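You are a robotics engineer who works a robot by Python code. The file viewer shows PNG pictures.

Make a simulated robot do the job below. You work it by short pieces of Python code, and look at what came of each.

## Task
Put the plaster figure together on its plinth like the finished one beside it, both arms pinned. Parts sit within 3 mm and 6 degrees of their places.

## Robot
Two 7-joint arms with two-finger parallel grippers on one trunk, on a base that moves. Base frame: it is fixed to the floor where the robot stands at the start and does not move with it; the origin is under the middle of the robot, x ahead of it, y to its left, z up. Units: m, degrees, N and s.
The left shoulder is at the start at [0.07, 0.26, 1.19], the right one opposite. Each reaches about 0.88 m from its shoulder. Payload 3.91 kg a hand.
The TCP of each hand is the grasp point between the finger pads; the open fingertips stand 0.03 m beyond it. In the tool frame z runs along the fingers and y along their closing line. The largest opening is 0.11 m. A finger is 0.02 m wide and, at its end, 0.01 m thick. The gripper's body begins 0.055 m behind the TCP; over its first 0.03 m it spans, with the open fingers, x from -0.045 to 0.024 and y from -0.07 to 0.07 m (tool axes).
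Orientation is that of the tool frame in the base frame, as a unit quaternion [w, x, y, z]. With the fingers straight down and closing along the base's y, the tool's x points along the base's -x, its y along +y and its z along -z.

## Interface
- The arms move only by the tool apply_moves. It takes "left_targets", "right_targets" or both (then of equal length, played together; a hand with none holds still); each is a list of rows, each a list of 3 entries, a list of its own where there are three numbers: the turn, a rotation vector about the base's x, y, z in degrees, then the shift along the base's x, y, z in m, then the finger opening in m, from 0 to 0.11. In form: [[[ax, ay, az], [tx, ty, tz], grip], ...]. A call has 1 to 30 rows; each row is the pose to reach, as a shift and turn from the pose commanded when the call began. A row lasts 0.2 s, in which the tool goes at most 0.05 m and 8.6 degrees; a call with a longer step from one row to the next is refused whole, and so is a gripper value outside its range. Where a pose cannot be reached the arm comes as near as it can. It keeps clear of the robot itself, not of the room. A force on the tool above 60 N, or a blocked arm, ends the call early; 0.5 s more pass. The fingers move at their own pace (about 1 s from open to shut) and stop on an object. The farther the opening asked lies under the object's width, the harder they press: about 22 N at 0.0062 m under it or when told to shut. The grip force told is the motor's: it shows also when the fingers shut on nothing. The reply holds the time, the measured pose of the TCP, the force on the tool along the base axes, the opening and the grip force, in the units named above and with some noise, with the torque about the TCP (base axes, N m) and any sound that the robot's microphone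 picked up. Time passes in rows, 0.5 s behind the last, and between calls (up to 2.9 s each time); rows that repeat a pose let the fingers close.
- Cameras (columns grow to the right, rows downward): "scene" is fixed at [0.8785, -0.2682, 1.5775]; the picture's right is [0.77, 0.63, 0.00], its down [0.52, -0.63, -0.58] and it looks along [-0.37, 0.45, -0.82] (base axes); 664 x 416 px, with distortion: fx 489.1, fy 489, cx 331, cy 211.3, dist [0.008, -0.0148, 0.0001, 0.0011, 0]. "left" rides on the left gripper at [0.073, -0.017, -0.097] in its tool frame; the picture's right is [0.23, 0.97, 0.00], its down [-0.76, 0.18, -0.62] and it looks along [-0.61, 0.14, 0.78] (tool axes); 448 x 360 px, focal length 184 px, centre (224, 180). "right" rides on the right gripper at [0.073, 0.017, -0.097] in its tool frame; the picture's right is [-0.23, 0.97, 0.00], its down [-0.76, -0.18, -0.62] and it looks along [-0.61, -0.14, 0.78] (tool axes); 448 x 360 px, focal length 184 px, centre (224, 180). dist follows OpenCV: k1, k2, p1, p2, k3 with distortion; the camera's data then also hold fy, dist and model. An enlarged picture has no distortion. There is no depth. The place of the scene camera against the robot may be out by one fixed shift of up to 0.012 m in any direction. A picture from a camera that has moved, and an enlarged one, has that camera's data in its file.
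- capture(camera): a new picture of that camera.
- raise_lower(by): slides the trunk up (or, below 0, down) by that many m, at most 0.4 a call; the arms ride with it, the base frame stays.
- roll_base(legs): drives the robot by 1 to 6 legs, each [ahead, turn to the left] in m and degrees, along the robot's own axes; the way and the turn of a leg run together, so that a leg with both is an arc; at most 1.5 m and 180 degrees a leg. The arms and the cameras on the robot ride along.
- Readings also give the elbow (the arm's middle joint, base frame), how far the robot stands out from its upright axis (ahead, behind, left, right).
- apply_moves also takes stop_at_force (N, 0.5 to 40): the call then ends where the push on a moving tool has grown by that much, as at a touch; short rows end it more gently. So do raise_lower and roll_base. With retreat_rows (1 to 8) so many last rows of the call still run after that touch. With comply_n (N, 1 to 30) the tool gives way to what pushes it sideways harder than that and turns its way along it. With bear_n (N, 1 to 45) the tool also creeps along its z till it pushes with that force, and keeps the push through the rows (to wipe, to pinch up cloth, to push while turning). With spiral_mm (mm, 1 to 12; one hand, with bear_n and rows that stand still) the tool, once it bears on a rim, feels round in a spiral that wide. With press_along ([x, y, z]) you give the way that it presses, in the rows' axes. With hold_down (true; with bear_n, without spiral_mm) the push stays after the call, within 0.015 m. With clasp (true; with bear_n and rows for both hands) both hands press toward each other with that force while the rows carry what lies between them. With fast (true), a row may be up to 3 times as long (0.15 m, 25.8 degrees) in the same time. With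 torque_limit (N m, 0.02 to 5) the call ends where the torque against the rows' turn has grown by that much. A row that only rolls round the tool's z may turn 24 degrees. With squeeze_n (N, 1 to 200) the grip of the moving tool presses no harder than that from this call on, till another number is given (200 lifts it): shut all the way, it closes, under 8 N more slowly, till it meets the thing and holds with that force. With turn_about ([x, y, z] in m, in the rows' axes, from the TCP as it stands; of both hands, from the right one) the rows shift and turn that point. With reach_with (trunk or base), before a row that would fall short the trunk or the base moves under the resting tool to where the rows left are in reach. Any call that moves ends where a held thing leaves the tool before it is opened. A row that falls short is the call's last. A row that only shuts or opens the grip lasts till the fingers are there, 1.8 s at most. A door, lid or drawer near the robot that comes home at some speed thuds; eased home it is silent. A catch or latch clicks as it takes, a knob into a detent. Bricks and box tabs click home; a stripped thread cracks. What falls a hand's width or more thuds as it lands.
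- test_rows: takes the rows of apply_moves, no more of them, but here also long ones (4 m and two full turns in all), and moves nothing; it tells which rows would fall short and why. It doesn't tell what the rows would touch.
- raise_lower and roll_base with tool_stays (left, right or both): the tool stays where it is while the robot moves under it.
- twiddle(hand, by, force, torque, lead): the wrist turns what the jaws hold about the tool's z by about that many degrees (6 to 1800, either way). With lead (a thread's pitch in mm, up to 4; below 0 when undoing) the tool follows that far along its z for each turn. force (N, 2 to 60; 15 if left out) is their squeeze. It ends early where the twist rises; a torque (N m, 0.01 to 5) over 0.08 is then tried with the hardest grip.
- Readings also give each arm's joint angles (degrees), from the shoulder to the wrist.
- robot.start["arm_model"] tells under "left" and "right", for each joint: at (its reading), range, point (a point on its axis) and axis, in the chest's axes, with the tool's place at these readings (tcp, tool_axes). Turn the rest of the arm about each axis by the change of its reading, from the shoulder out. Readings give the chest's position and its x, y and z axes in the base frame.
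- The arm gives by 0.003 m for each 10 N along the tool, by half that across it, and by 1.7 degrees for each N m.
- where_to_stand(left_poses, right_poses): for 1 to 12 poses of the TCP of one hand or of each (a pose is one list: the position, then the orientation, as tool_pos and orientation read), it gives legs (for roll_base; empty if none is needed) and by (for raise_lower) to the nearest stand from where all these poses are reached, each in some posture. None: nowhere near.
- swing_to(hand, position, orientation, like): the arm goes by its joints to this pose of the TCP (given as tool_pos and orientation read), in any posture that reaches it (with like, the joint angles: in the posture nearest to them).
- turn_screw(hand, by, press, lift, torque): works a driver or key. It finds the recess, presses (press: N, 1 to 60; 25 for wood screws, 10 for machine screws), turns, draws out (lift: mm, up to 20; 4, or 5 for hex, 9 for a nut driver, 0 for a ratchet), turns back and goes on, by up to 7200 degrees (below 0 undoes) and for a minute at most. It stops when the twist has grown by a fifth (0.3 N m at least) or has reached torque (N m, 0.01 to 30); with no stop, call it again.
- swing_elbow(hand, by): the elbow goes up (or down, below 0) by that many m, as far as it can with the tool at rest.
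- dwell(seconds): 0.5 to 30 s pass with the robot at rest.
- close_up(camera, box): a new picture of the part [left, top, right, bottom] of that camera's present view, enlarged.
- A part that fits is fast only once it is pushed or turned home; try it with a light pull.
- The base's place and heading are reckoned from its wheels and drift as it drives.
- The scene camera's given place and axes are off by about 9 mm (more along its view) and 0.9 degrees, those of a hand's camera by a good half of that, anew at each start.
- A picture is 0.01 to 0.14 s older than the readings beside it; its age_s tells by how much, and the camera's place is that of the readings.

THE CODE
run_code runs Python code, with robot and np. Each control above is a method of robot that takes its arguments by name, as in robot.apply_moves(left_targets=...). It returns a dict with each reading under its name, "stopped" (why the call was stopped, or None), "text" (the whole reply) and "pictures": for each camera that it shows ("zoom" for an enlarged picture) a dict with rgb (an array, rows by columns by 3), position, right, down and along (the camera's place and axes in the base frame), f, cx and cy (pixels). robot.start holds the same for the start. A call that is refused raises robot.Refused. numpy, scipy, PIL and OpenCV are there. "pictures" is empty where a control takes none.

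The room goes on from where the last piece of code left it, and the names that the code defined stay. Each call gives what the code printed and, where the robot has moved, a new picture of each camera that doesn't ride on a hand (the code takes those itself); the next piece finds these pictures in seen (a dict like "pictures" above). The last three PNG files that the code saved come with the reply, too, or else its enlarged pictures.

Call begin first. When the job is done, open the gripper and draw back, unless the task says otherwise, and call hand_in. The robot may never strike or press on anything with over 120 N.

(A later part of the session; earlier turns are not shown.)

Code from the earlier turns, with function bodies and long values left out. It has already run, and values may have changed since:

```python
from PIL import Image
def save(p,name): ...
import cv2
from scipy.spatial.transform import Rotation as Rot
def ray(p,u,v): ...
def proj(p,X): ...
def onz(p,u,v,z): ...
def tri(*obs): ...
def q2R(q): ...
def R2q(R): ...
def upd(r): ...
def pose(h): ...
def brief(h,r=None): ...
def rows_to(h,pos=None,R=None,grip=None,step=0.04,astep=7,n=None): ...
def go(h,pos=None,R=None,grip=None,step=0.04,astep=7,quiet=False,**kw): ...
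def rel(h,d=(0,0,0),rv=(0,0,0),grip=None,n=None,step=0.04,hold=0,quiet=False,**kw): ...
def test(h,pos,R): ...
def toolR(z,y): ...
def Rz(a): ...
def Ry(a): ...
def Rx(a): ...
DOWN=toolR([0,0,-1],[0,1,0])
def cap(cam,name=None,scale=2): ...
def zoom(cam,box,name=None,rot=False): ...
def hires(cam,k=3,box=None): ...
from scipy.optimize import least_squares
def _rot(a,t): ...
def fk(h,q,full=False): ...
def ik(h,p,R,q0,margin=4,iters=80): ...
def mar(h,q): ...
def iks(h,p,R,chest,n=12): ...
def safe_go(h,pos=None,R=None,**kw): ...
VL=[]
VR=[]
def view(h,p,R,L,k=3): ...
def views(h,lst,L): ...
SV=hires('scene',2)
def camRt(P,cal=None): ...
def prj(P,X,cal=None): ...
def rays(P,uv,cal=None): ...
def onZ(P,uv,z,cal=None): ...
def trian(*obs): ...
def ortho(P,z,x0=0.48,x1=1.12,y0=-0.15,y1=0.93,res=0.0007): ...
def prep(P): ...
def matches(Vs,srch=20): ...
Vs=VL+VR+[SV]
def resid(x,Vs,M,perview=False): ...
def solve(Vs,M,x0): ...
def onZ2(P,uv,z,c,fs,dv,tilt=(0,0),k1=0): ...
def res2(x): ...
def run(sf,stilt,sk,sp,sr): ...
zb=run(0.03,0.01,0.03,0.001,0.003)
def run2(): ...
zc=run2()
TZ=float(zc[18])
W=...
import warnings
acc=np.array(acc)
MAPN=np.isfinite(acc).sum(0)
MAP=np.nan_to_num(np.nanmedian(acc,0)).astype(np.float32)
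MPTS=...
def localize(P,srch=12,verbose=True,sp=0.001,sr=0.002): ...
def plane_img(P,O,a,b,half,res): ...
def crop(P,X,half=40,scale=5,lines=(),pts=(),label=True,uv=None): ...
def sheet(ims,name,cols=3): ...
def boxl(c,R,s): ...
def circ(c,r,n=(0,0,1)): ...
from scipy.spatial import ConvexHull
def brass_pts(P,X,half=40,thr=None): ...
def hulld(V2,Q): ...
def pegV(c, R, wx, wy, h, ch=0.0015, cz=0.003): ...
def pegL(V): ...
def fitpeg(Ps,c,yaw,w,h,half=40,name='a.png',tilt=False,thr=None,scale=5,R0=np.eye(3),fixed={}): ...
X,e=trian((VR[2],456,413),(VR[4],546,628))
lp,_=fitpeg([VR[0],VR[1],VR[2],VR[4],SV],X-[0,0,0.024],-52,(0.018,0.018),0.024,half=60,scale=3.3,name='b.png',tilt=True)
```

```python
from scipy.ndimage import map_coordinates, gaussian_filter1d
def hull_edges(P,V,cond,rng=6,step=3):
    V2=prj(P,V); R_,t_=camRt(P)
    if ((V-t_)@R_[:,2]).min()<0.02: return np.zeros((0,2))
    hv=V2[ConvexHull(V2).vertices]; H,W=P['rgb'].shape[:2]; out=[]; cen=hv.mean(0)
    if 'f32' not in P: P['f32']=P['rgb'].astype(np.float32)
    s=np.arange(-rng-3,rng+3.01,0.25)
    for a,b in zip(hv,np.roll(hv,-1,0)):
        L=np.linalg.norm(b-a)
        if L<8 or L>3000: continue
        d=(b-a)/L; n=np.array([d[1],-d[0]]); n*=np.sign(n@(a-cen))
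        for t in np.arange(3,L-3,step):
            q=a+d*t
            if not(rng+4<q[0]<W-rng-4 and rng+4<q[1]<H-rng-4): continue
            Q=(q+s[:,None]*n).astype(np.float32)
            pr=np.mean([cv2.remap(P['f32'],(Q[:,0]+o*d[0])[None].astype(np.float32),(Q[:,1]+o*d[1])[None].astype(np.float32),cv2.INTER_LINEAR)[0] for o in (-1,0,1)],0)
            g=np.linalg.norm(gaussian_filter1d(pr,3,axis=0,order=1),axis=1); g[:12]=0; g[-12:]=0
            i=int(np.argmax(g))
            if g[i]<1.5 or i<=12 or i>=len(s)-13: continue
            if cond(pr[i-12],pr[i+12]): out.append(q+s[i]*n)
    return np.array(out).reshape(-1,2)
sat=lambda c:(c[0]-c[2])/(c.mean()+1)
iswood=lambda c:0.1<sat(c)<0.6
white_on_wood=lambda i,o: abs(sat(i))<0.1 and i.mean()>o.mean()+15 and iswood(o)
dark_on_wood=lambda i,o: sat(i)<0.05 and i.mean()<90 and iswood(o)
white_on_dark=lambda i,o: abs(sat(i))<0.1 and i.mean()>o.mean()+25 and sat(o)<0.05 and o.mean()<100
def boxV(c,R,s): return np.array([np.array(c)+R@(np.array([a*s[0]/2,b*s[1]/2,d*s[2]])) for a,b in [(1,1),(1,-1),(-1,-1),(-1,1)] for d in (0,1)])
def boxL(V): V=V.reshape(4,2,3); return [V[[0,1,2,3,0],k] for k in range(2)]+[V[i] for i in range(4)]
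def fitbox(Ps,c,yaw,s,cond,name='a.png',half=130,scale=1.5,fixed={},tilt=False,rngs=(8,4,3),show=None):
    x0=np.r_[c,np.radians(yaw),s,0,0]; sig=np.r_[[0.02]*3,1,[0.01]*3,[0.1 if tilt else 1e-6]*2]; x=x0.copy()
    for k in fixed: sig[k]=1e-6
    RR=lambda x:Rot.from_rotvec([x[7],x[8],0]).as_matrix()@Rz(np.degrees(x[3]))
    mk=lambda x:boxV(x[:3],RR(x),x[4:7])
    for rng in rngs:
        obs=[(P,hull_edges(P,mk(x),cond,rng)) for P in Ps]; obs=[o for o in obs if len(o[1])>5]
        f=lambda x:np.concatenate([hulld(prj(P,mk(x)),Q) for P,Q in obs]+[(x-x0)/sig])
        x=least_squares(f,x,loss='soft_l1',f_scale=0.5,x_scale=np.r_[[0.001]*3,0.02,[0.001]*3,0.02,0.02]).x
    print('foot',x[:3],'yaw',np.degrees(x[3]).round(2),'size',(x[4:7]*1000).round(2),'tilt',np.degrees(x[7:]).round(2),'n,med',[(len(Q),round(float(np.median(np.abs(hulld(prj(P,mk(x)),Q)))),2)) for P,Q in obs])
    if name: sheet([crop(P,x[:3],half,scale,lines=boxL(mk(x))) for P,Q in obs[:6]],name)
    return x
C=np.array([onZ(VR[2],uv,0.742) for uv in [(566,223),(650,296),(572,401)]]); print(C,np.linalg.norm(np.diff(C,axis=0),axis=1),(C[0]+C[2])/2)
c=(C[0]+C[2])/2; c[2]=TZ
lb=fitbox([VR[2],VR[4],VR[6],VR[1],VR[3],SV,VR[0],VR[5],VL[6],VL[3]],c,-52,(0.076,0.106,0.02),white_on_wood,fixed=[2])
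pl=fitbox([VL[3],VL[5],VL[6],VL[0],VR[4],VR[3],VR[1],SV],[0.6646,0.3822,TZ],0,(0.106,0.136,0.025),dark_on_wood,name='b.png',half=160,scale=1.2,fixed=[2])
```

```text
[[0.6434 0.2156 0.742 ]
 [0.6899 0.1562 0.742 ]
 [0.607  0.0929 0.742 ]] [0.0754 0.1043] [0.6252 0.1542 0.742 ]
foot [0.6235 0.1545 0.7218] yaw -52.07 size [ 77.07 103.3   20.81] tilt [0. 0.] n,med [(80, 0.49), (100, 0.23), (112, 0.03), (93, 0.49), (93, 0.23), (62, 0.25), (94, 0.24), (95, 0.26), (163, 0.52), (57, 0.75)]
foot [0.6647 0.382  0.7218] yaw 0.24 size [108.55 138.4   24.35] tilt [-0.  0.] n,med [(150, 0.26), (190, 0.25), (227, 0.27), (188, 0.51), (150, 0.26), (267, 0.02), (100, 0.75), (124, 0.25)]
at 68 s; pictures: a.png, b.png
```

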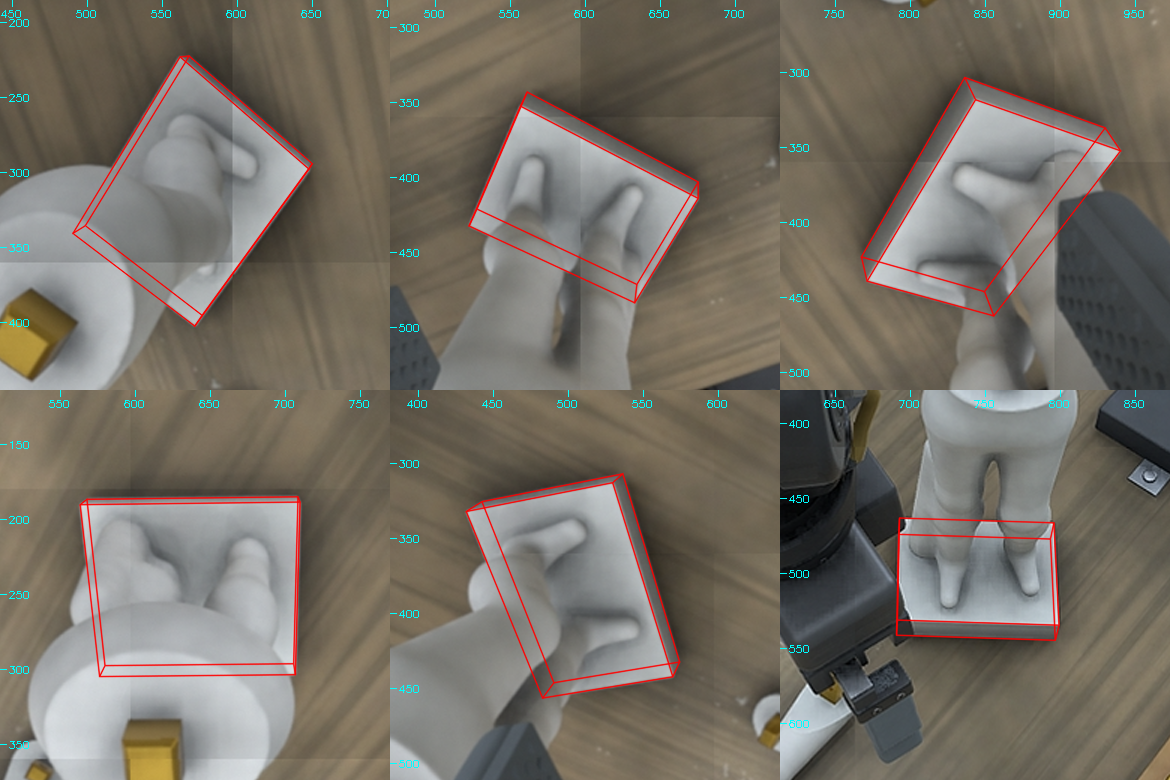

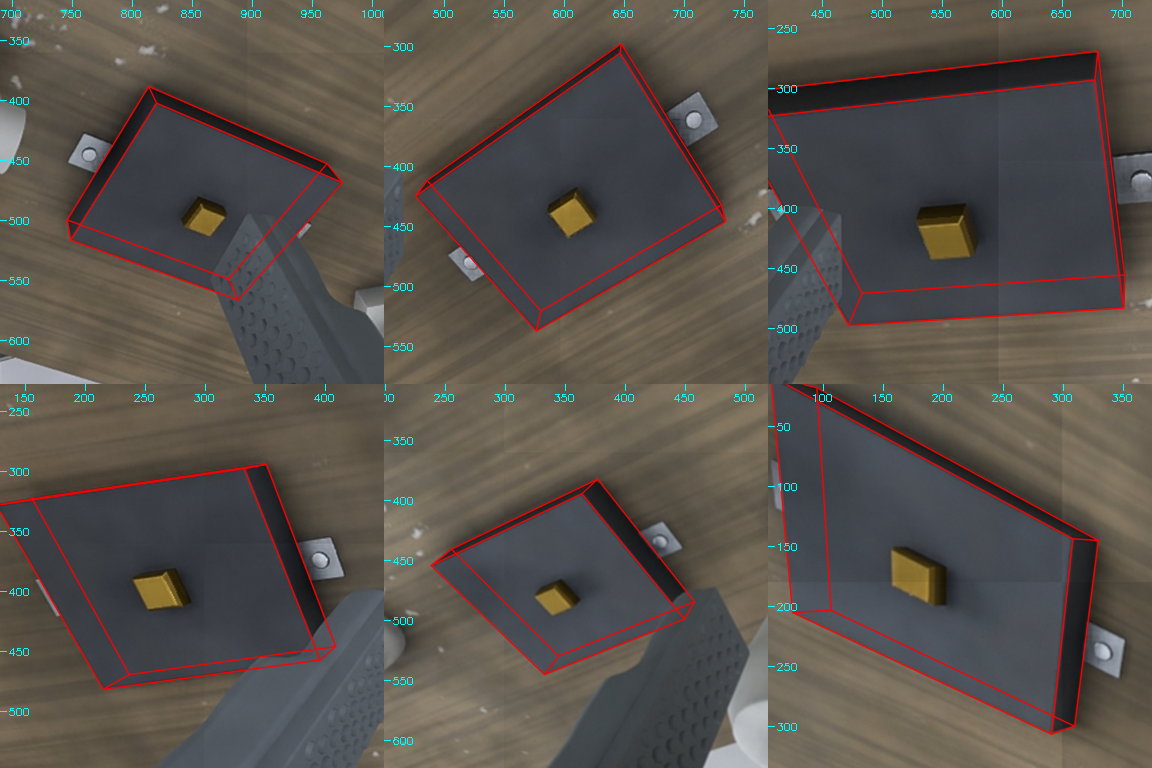

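```python
safe_go('left',[0.70,0.68,1.12],Rz(-45)@Ry(-20)@DOWN,quiet=True)
P=view('left',[0.83,0.63,1.10],Rz(-60)@Ry(-55)@DOWN,VL)
if P is not None:
    localize(P); Image.fromarray(P['rgb'][::-1,::-1]).save('a.png')
    u,v=prj(P,[0.975,0.41,1.08])/3; print(u,v)
    zoom('left',[float(u-60),float(v-48),float(u+60),float(v+48)],'z.png',True)
```

```text
left 8 [0.8307, 0.6279, 1.0999] [94.6, 52.3, -105.9, 94.0, -23.3, 16.3, 80.9] [0.1903, 0.3859, 1.2912]
localize: few points 0
219.04472606520687 162.40518209890362
at 71 s; pictures: scene, a.png, z.png
```

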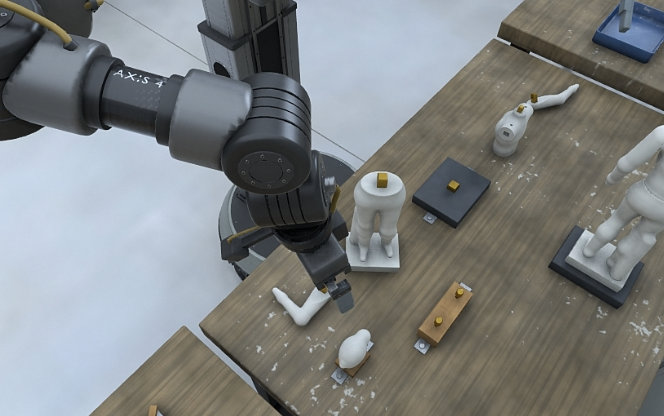

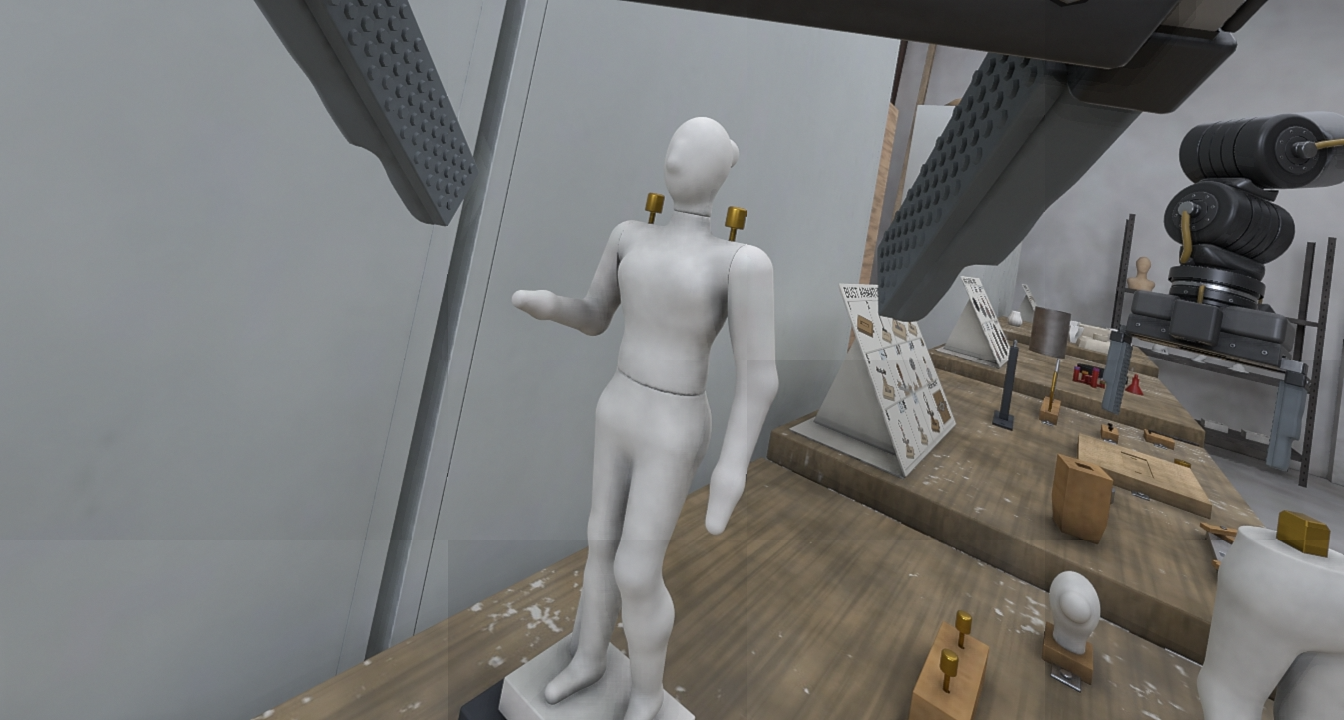

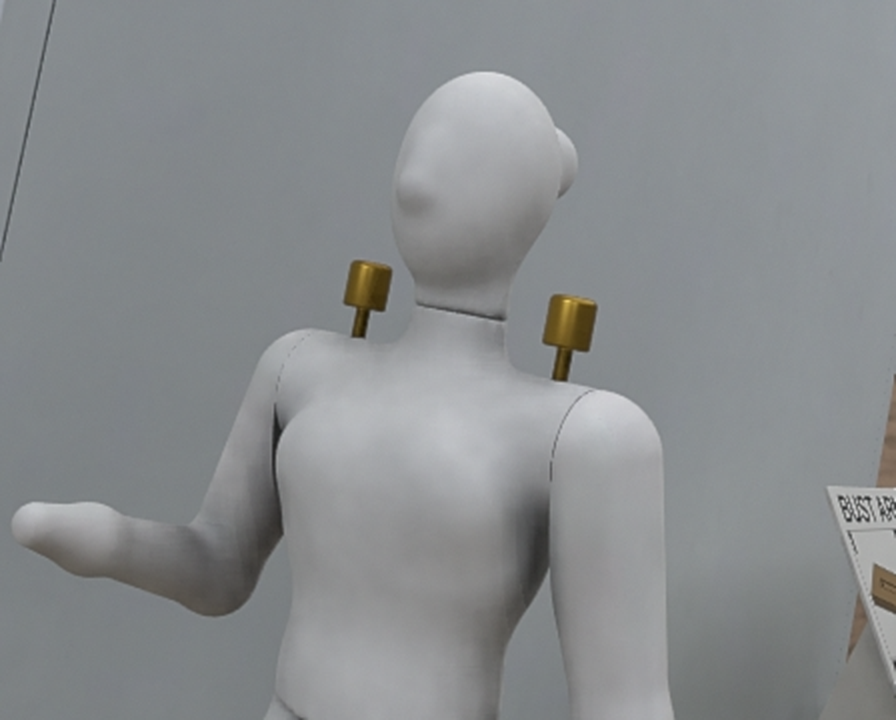

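```python
safe_go('left',[0.72,0.72,1.05],Rz(-80)@Ry(-40)@DOWN,quiet=True)
n0=len(VL)
views('left',[([0.68,0.72,0.90],Rz(-90)@Ry(-35)@DOWN),([0.60,0.68,0.92],Rz(-45)@Ry(-30)@DOWN),([0.64,0.80,0.86],Rz(-50)@Ry(-5)@DOWN)],VL)
for i in range(n0,len(VL)): localize(VL[i]); save(VL[i],f'h{i}.png')
```

```text
left 9 [0.6818, 0.7209, 0.9009] [85.8, 55.6, -120.6, 92.1, -34.4, 24.6, 40.1] [0.19, 0.3862, 1.2925]
left 10 [0.5974, 0.6805, 0.9185] [81.8, 65.8, -117.5, 129.1, -30.2, -27.2, 88.3] [0.1888, 0.3853, 1.2883]
left 11 [0.6435, 0.8002, 0.859] [87.7, 55.9, -124.2, 101.8, -49.7, -7.7, 82.9] [0.1888, 0.386, 1.2912]
localize n 76 px 0.07 fix [-1.   -0.67 -0.51] [ 0.08  0.04 -0.02]
localize n 69 px 0.07 fix [ 0.53 -0.92  0.07] [-0.03 -0.06 -0.02]
localize n 48 px 0.08 fix [-1.31 -1.37  0.29] [-0.05  0.03  0.02]
at 80 s; pictures: scene, h9.png, h10.png, h11.png
```

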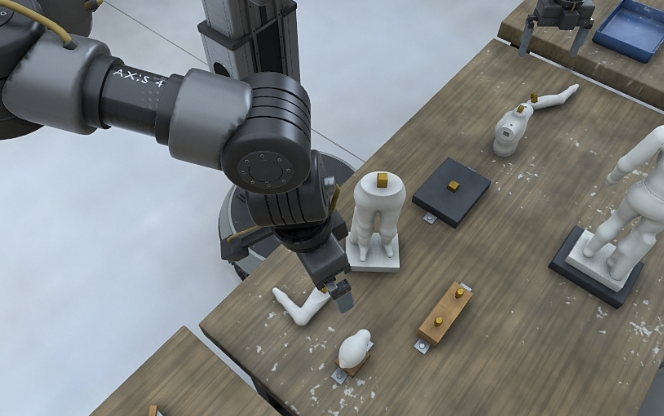

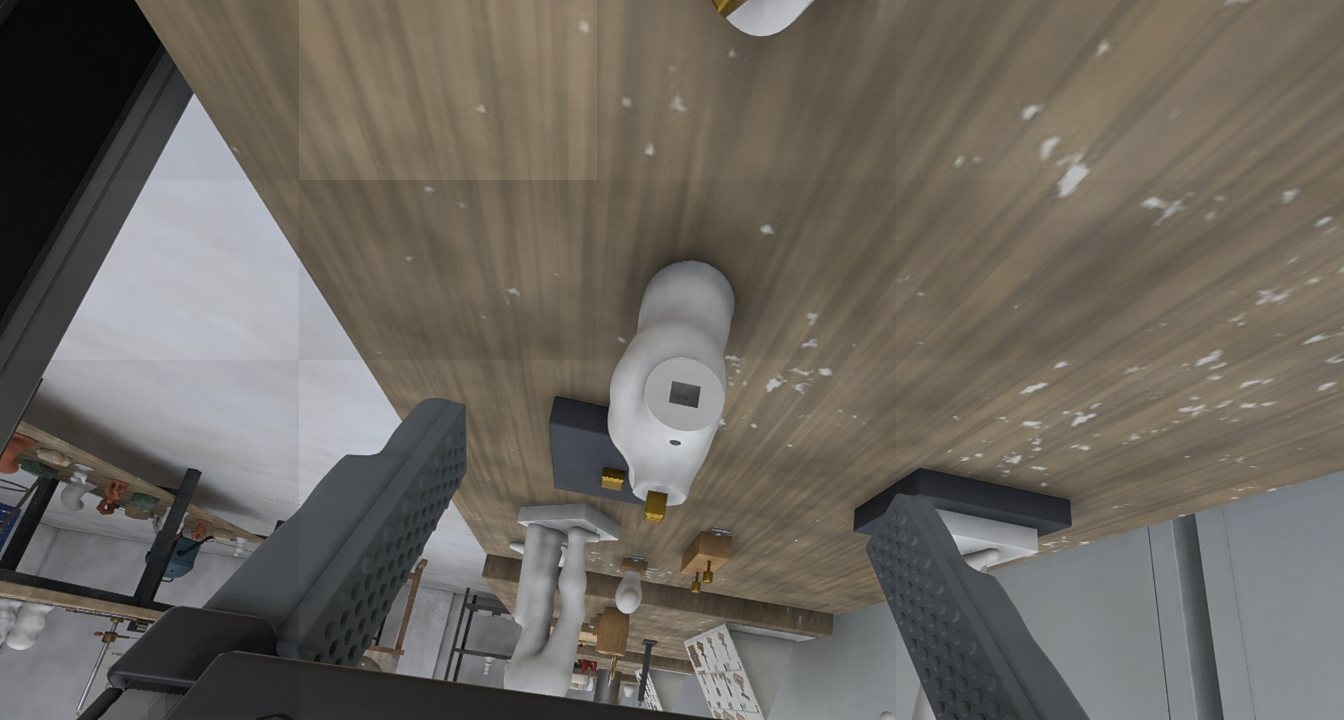

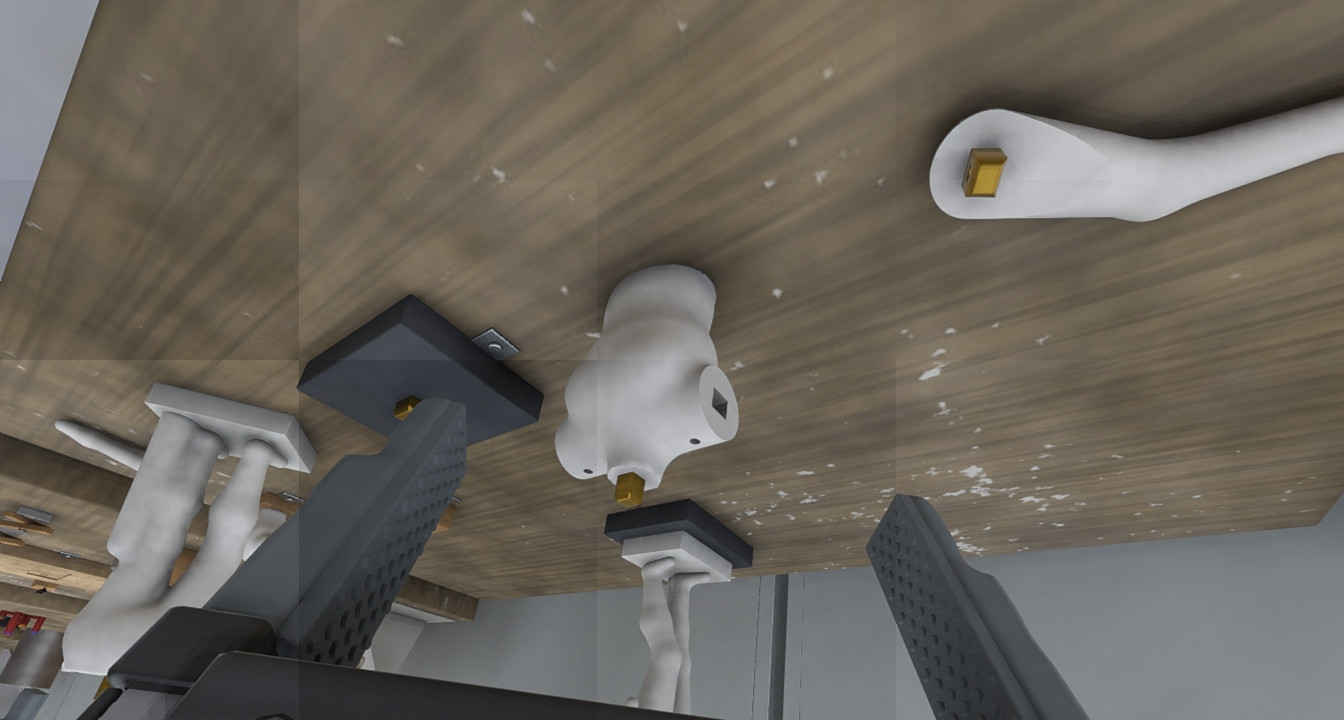

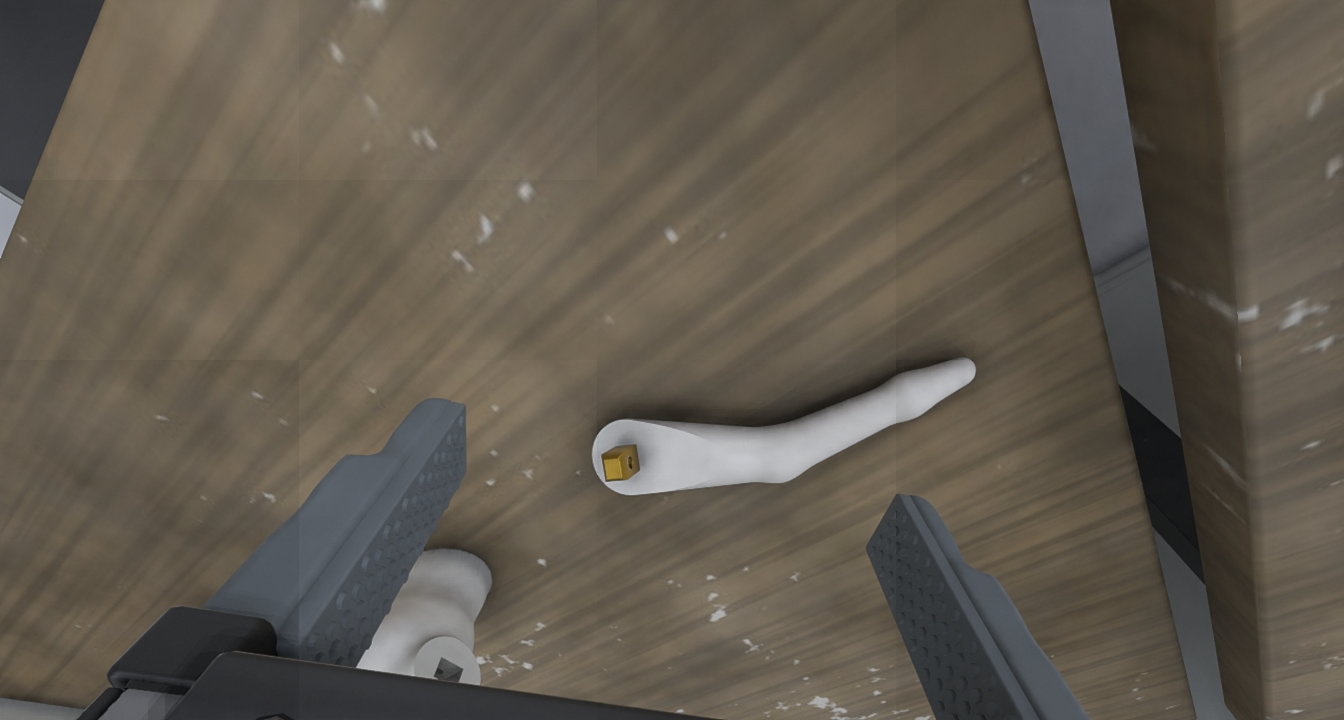

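```python
def darkspot(P,X=None,uv=None,r=9):
    c=np.round(prj(P,X) if uv is None else uv).astype(int)
    g=P['rgb'][c[1]-r:c[1]+r+1,c[0]-r:c[0]+r+1].astype(float).mean(2)
    hi=np.median(g); lo=g.min(); w=np.clip((0.75*hi+0.25*lo-g)/(0.5*(hi-lo)),0,1)
    n,lab=cv2.connectedComponents((w>0).astype(np.uint8)); w=w*(lab==lab.flat[np.argmin(g)])
    yy,xx=np.mgrid[-r:r+1,-r:r+1]
    return c[0]+(w*xx).sum()/w.sum(),c[1]+(w*yy).sum()/w.sum()
hA=trian(*[(VL[i],*darkspot(VL[i],uv=uv)) for i,uv in [(1,(478,574)),(2,(535,502)),(3,(567,400)),(5,(1030,284)),(6,(1106,529)),(7,(641,485)),(9,(675,442)),(10,(695,441))]])
hB=trian(*[(VL[i],*darkspot(VL[i],uv=uv,r=7)) for i,uv in [(1,(435,659)),(2,(585,599)),(3,(682,441)),(5,(888,369)),(7,(559,523)),(10,(588,471))]])
print(hA,hB); d=hA[0]-hB[0]; print(np.linalg.norm(d),np.degrees(np.arctan2(d[1],d[0])),(hA[0]+hB[0])/2)
X,e=trian((VL[5],975,336),(VL[3],621,444),(VL[9],655,516)); print(X,e)
npg,_=fitpeg([VL[i] for i in (1,3,5,6,9,10,2,7,4,0)],X-[0,0,0.014],10,(0.01,0.01),0.015,thr=0.3,tilt=True,half=35)
X,e=trian((VL[10],987,181),(VL[11],615,467),(VL[2],422,265)); print(X,e)
ap,Rap=fitpeg([VL[i] for i in (1,2,3,5,10,11,7,0)],X-[0,0,0.022],50,(0.010,0.012),0.024,thr=0.3,tilt=True,name='b.png')
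```

```text
(array([0.6871, 0.6155, 0.8228]), array([0.0254, 0.0939, 0.0489, 0.0469, 0.1044, 0.0316, 0.0616, 0.0154])) (array([0.6892, 0.5458, 0.8228]), array([0.0411, 0.0681, 0.0217, 0.0694, 0.0205, 0.0787]))
0.06973928513395126 91.73584096285171 [0.6881 0.5807 0.8228]
[0.6861 0.5804 0.8462] [0.7393 0.6245 0.933 ]
foot [0.6863 0.5805 0.8355] yaw 0.51 w,h,ch [ 8.15  8.14 12.28 -0.34  3.  ] axis [-0.0165  0.0284  0.9995] rms [0.37, 0.28, 2.11, 1.11, 0.53, 0.78, 1.41, 0.36, 1.62, 2.12]
[0.666  0.7434 0.7604] [0.6337 0.5971 0.2442]
foot [0.6748 0.7406 0.7428] yaw 64.99 w,h,ch [ 7.88 10.23 20.74  0.97  1.68] axis [-0.4739  0.1082  0.8739] rms [1.97, 1.13, 0.78, 1.53, 2.24, 3.08, 1.2, 1.11]
at 80 s; pictures: a.png, b.png
```

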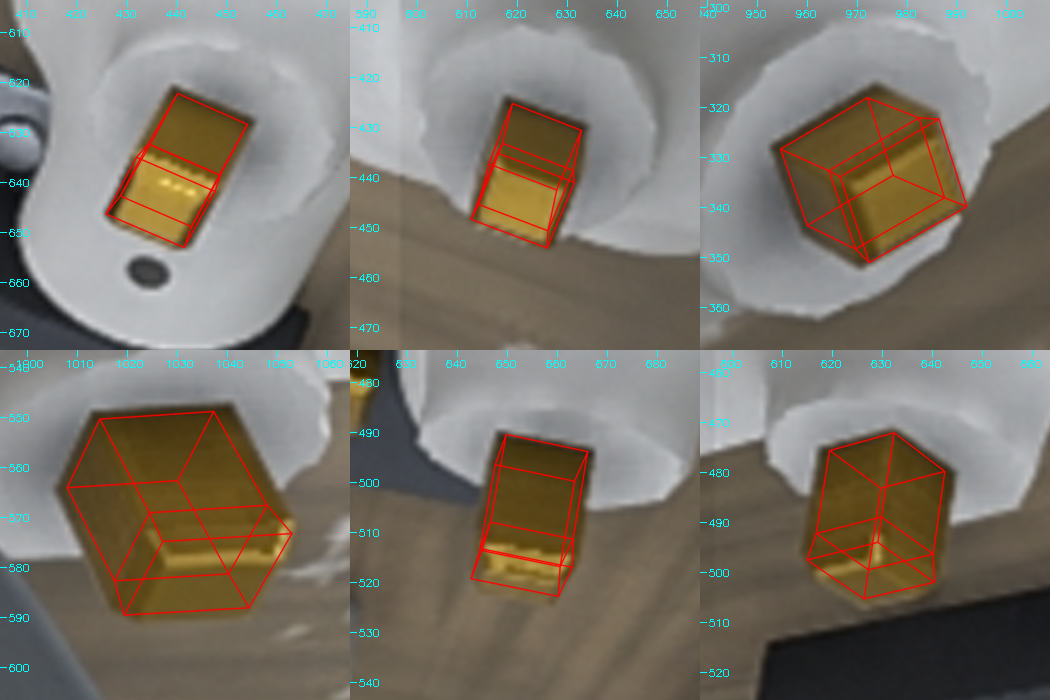

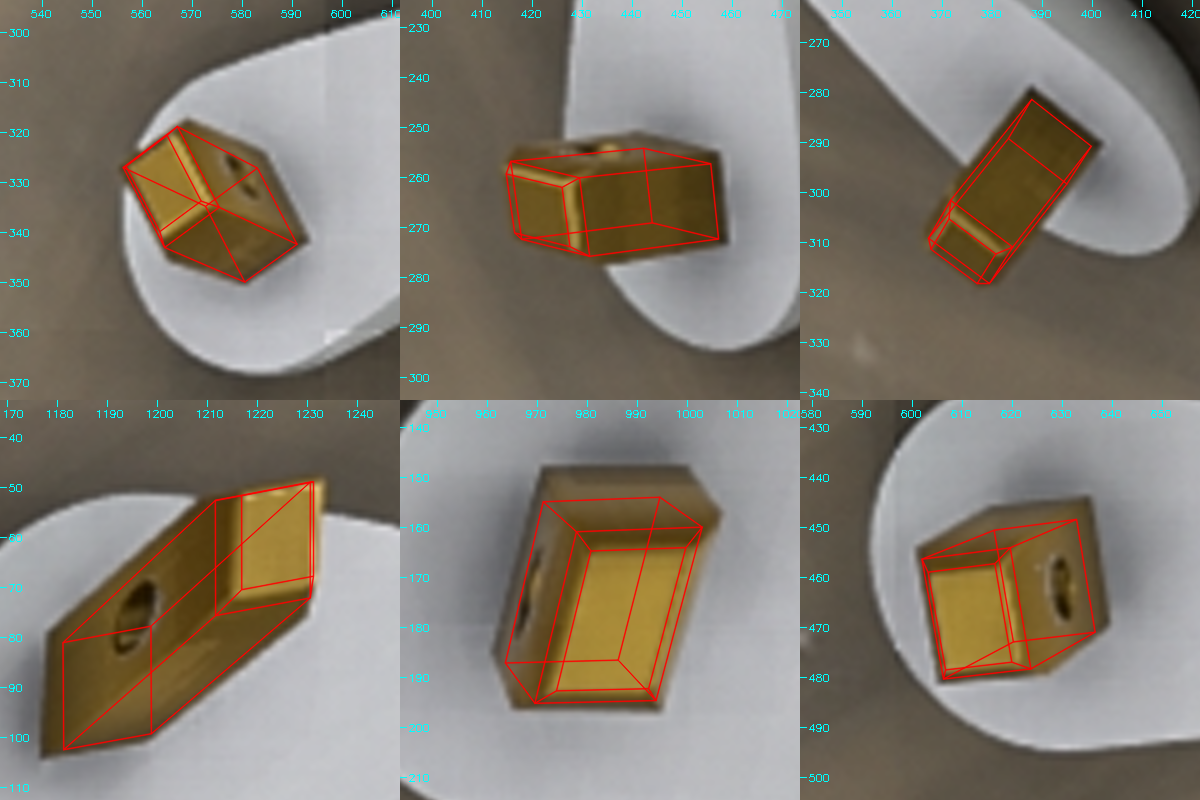

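```python
brass_edge=lambda i,o: sat(i)>0.35 and (sat(o)<0.12)
brass_any=lambda i,o: sat(i)>0.35 and (sat(o)<0.12 or sat(i)>sat(o)+0.35)
def refpeg(Ps,x,R,name='a.png',half=40,scale=5,fixed={},rngs=(4,3,2),cond=brass_any,lock=False,verbose=True):
    # x: foot(3), _, wx,wy,h,ch,cz ; R full orientation
    y0=np.r_[x[:3],0,0,0,x[4:9]]; sig=np.r_[[0.01]*3,[0.2]*3,[0.004]*3,0.0005,0.001]
    if lock: sig[6:]=1e-6
    for k,v in fixed.items(): y0[k]=v; sig[k]=1e-6
    y=y0.copy(); RR=lambda y:R@Rot.from_rotvec(y[3:6]).as_matrix(); mk=lambda y:pegV(y[:3],RR(y),*y[6:11])
    for rng in rngs:
        obs=[(P,hull_edges(P,mk(y),cond,int(np.ceil(rng*P['f']/551)),step=1.0)) for P in Ps]; obs=[o for o in obs if len(o[1])>5]
        f=lambda y:np.concatenate([hulld(prj(P,mk(y)),Q) for P,Q in obs]+[(y-y0)/sig])
        y=least_squares(f,y,loss='soft_l1',f_scale=0.4,x_scale=np.r_[[0.001]*3,[0.05]*3,[0.001]*5]).x
    if verbose: print('foot',y[:3],'dims',(y[6:]*1000).round(2),'R',RR(y).T.round(4).tolist(),'n,med',[(len(Q),round(float(np.median(np.abs(hulld(prj(P,mk(y)),Q)))),2)) for P,Q in obs])
    if name: sheet([crop(P,y[:3]+RR(y)@[0,0,y[8]/2],half,scale,lines=pegL(mk(y))) for P,Q in obs[:6]],name)
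    return np.r_[y[:3],0,y[6:]],RR(y)
x=ap.copy(); x[4:9]=[0.009,0.012,0.022,0.001,0.002]
aL,RaL=refpeg([VL[i] for i in (1,2,3,5,10,11,7,0)],x,Rap,name='b.png')
x=npg.copy(); x[4:9]=[0.009,0.009,0.013,0.001,0.002]
nk,Rnk=refpeg([VL[i] for i in (1,3,5,6,9,10,2,7,4,0)],x,Rz(1.7),half=35)
x=lp.copy(); x[4:9]=[0.015,0.015,0.02,0.001,0.002]
lg,Rlg=refpeg([VR[0],VR[1],VR[2],VR[4],SV],x,Rz(-52),name=None)
X,e=trian((VR[6],812,247),(VR[4],750,394),(VR[2],591,476)); print(X,e)
bp,Rbp=fitpeg([VR[i] for i in (2,3,4,5,6)]+[SV],X-[0,0,0.022],0,(0.012,0.009),0.022,thr=0.25,tilt=True,name=None,half=30)
x=bp.copy(); x[4:9]=[0.012,0.009,0.022,0.001,0.002]
aR,RaR=refpeg([VR[i] for i in (2,3,4,5,6)]+[SV],x,Rbp,name='c.png',half=30,scale=6)
```

```text
foot [0.6748 0.7411 0.7408] dims [ 9.77 11.79 22.43  1.48  2.98] R [[0.4139, 0.9013, 0.1278], [-0.8022, 0.4275, -0.4169], [-0.4304, 0.07, 0.8999]] n,med [(74, 0.03), (81, 0.03), (68, 0.05), (134, 0.03), (111, 0.02), (97, 0.03), (42, 0.24), (56, 0.23)]
foot [0.6861 0.5807 0.8354] dims [ 9.7   9.81 13.69  1.09  2.11] R [[0.9994, 0.0322, -0.0097], [-0.0322, 0.9995, 0.002], [0.0098, -0.0017, 1.0]] n,med [(58, 0.02), (50, 0.02), (77, 0.03), (105, 0.09), (46, 0.21), (65, 0.23), (51, 0.22), (35, 0.01), (42, 0.03), (51, 0.02)]
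foot [0.6241 0.1537 0.9527] dims [15.66 15.75 19.93  1.44  2.72] R [[0.6128, -0.7902, -0.0048], [0.7902, 0.6129, 0.0002], [0.0028, -0.0039, 1.0]] n,med [(117, 0.06), (125, 0.02), (128, 0.19), (104, 0.24), (54, 0.02)]
[0.6072 0.0312 0.7601] [0.7097 1.1942 0.7452]
foot [0.6071 0.0263 0.7394] yaw 2.12 w,h,ch [10.23  7.22 23.18  1.05  2.91] axis [-0.055   0.2806  0.9582] rms [0.41, 0.54, 0.41, 0.38, 0.52, 3.18]
foot [0.6075 0.0262 0.7395] dims [11.54  9.42 21.95  0.91  2.16] R [[0.9954, 0.0752, 0.0587], [-0.0556, 0.9574, -0.2835], [-0.0775, 0.2789, 0.9572]] n,med [(27, 0.05), (34, 0.04), (44, 0.21), (52, 0.02), (81, 0.02), (14, 0.24)]
at 80 s; pictures: b.png, a.png, c.png
```

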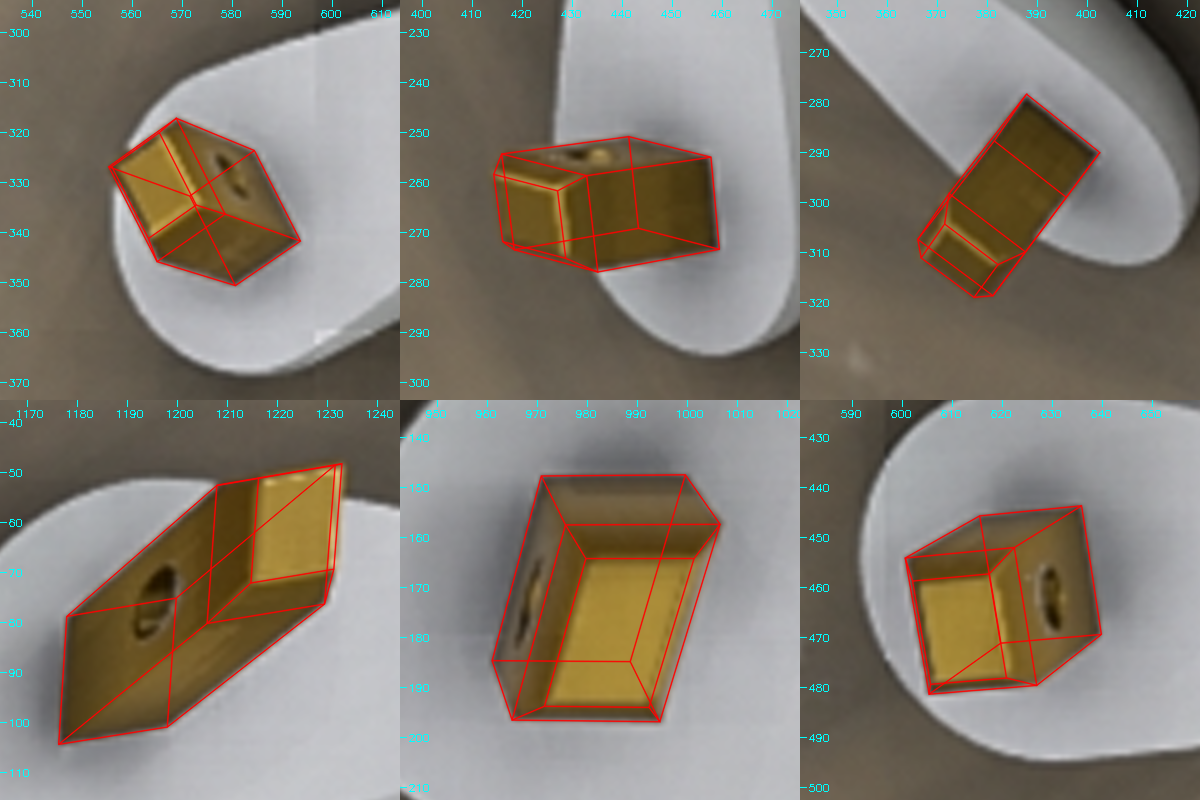

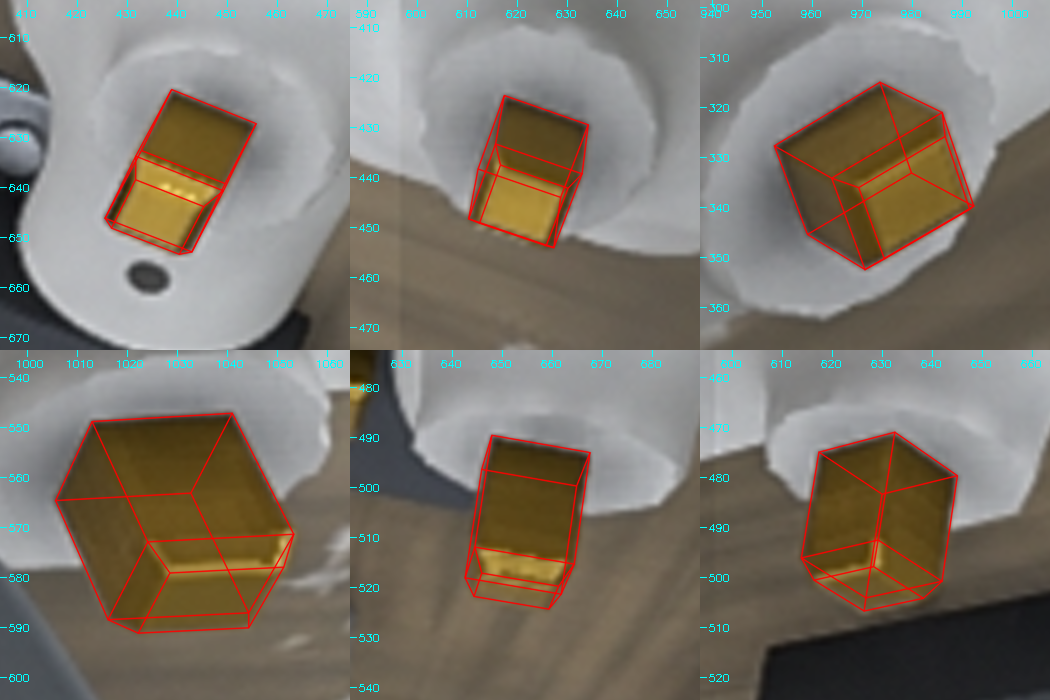

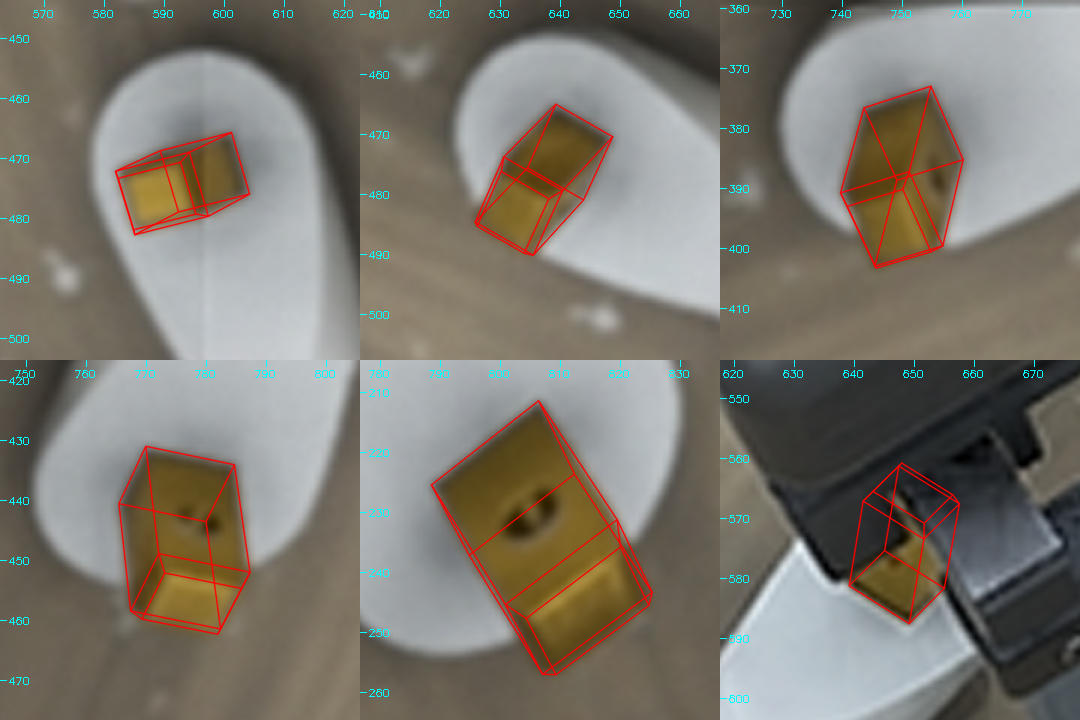

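```python
def woodmask(P):
    f=cv2.GaussianBlur(P['rgb'].astype(np.float32),(0,0),0.6); s=(f[...,0]-f[...,2])/(f.mean(2)+1)
    return s>0.09
def carve(Ps,lo,hi,res=0.001,O=np.zeros(3),R=np.eye(3),dark=False,mincnt=3):
    g=[np.arange(a,b,res) for a,b in zip(lo,hi)]
    G=np.stack(np.meshgrid(*g,indexing='ij'),-1).reshape(-1,3); W=G@R.T+O
    keep=W[:,2]>TZ; cnt=np.zeros(len(G),int)
    for P in Ps:
        m=woodmask(P); H,Wd=m.shape; idx=np.where(keep)[0]
        Rc,t=camRt(P); dep=(W[idx]-t)@Rc[:,2]; uv=np.round(prj(P,W[idx])).astype(int)
        ok=(dep>0.02)&(uv[:,0]>=0)&(uv[:,0]<Wd)&(uv[:,1]>=0)&(uv[:,1]<H)
        keep[idx[ok][m[uv[ok,1],uv[ok,0]]]]=False
        cnt[idx[ok]]+=P['rgb'][uv[ok,1],uv[ok,0]].mean(1)>110
    V=(keep&(cnt>=mincnt)).reshape([len(a) for a in g])
    from scipy.ndimage import label
    lab,n=label(V); V=lab==(np.argmax(np.bincount(lab.ravel())[1:])+1)
    return G[V.ravel()]
def show3(G,name,sc=4000,names='xyz'):
    ims=[]
    for a,b,c in [(0,1,2),(0,2,1),(1,2,0)]:
        lo=np.floor(G.min(0)*100-1)/100; hi=np.ceil(G.max(0)*100+1)/100
        w=int((hi[a]-lo[a])*sc); h=int((hi[b]-lo[b])*sc); im=np.zeros((h,w,3),np.uint8)
        o=np.argsort(G[:,c]); Q=G[o]; col=(80+170*(Q[:,c]-Q[:,c].min())/np.ptp(Q[:,c])).astype(np.uint8)
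        u=((Q[:,a]-lo[a])*sc).astype(int); v=((hi[b]-Q[:,b])*sc).astype(int)
        k=int(np.ceil(sc/1000))
        for du in range(-k//2,k//2+1):
            for dv in range(-k//2,k//2+1): im[v+dv,u+du]=col[:,None]
        for t in np.arange(lo[a],hi[a],0.01):
            x_=int((t-lo[a])*sc); im[:,x_,1]=np.maximum(im[:,x_,1],70)
            if round(t*100)%2==0: cv2.putText(im,'%d'%round(t*1000),(x_-8,h-4),0,0.35,(0,255,255),1)
        for t in np.arange(lo[b]+0.01,hi[b],0.01):
            y_=int((hi[b]-t)*sc); im[y_,:,1]=np.maximum(im[y_,:,1],70)
            if round(t*100)%2==0: cv2.putText(im,'%d'%round(t*1000),(2,y_+4),0,0.35,(0,255,255),1)
        cv2.putText(im,names[a]+'-'+names[b],(40,15),0,0.5,(255,255,0),1); ims.append(im)
    H=max(i.shape[0] for i in ims); Image.fromarray(np.hstack([np.pad(i,((0,H-i.shape[0]),(0,10),(0,0))) for i in ims])).save(name)
# arm frames: X forward, Y left, Z up of the figure, origin at the peg foot
FL=np.stack([RaL[:,1],-RaL[:,2],-RaL[:,0]],1); print(np.linalg.det(FL))
FR=np.stack([-RaR[:,0],RaR[:,2],RaR[:,1]],1); print(np.linalg.det(FR))
print(FL,FR)
```

```text
1.0000000000000007
1.0000000000000004
[[-0.8022  0.4304 -0.4139]
 [ 0.4275 -0.07   -0.9013]
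 [-0.4169 -0.8999 -0.1278]] [[-0.9954 -0.0775 -0.0556]
 [-0.0752  0.2789  0.9574]
 [-0.0587  0.9572 -0.2835]]
at 80 s; pictures: none, as the robot has not moved
```

```python
GL=carve([VL[i] for i in (0,1,2,3,4,5,7,10,11)]+[SV],[-0.03,-0.01,-0.19],[0.09,0.07,0.03],O=aL[:3],R=FL); show3(GL,'a.png',3000)
GRr=carve([VR[i] for i in (2,3,4,5,6)]+[VL[5],VL[7],VL[10]],[-0.03,-0.06,-0.11],[0.11,0.01,0.03],O=aR[:3],R=FR); show3(GRr,'b.png',3500)
OT=np.array([0.6872,0.5807,TZ]); FT=Rz(181.75)
GT=carve([VL[i] for i in (0,1,2,3,4,5,6,7,9,10)]+[SV,VR[4]],[-0.04,-0.06,0],[0.045,0.06,0.116],O=OT,R=FT); show3(GT,'c.png',3500)
```

```text
Traceback (most recent call last):
  File "code31", line 2, in <module>
    GL=carve([VL[i] for i in (0,1,2,3,4,5,7,10,11)]+[SV],[-0.03,-0.01,-0.19],[0.09,0.07,0.03],O=aL[:3],R=FL); show3(GL,'a.png',3000)
                                                                                                              ~~~~~^^^^^^^^^^^^^^^^^
  File "code30", line 30, in show3
    x_=int((t-lo[a])*sc); im[:,x_,1]=np.maximum(im[:,x_,1],70)
                                                ~~^^^^^^^^
IndexError: index 210 is out of bounds for axis 1 with size 210
at 80 s; pictures: none, as the robot has not moved
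```

```python
def show3(G,name,sc=4000,names='xyz'):
    ims=[]
    for a,b,c in [(0,1,2),(0,2,1),(1,2,0)]:
        lo=np.floor(G.min(0)*100-1)/100; hi=np.ceil(G.max(0)*100+1)/100
        w=int((hi[a]-lo[a])*sc)+2; h=int((hi[b]-lo[b])*sc)+2; im=np.zeros((h,w,3),np.uint8)
        o=np.argsort(G[:,c]); Q=G[o]; col=(80+170*(Q[:,c]-Q[:,c].min())/np.ptp(Q[:,c])).astype(np.uint8)
        u=((Q[:,a]-lo[a])*sc).astype(int); v=((hi[b]-Q[:,b])*sc).astype(int)
        k=int(np.ceil(sc/1000))//2
        for du in range(-k,k+1):
            for dv in range(-k,k+1): im[v+dv,u+du]=np.maximum(im[v+dv,u+du],col[:,None])
        for t in np.arange(lo[a],hi[a]-0.001,0.01):
            x_=int((t-lo[a])*sc); im[:,x_]=im[:,x_]//2+[0,50,0]
            if round(t*100)%2==0: cv2.putText(im,'%d'%round(t*1000),(x_-8,h-4),0,0.35,(0,255,255),1)
        for t in np.arange(lo[b]+0.01,hi[b]-0.001,0.01):
            y_=int((hi[b]-t)*sc); im[y_]=im[y_]//2+[0,50,0]
            if round(t*100)%2==0: cv2.putText(im,'%d'%round(t*1000),(2,y_+4),0,0.35,(0,255,255),1)
        cv2.putText(im,names[a]+'-'+names[b],(40,15),0,0.5,(255,255,0),1); ims.append(im)
    H=max(i.shape[0] for i in ims); Image.fromarray(np.hstack([np.pad(i,((0,H-i.shape[0]),(0,10),(0,0))) for i in ims])).save(name)
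show3(GL,'a.png',3000)
GRr=carve([VR[i] for i in (2,3,4,5,6)]+[VL[5],VL[7],VL[10]],[-0.03,-0.06,-0.11],[0.11,0.01,0.03],O=aR[:3],R=FR); show3(GRr,'b.png',3500)
OT=np.array([0.6872,0.5807,TZ]); FT=Rz(181.75)
GT=carve([VL[i] for i in (0,1,2,3,4,5,6,7,9,10)]+[SV,VR[4]],[-0.04,-0.06,0],[0.045,0.06,0.116],O=OT,R=FT); show3(GT,'c.png',3500)
```

```text
at 80 s; pictures: a.png, b.png, c.png
```

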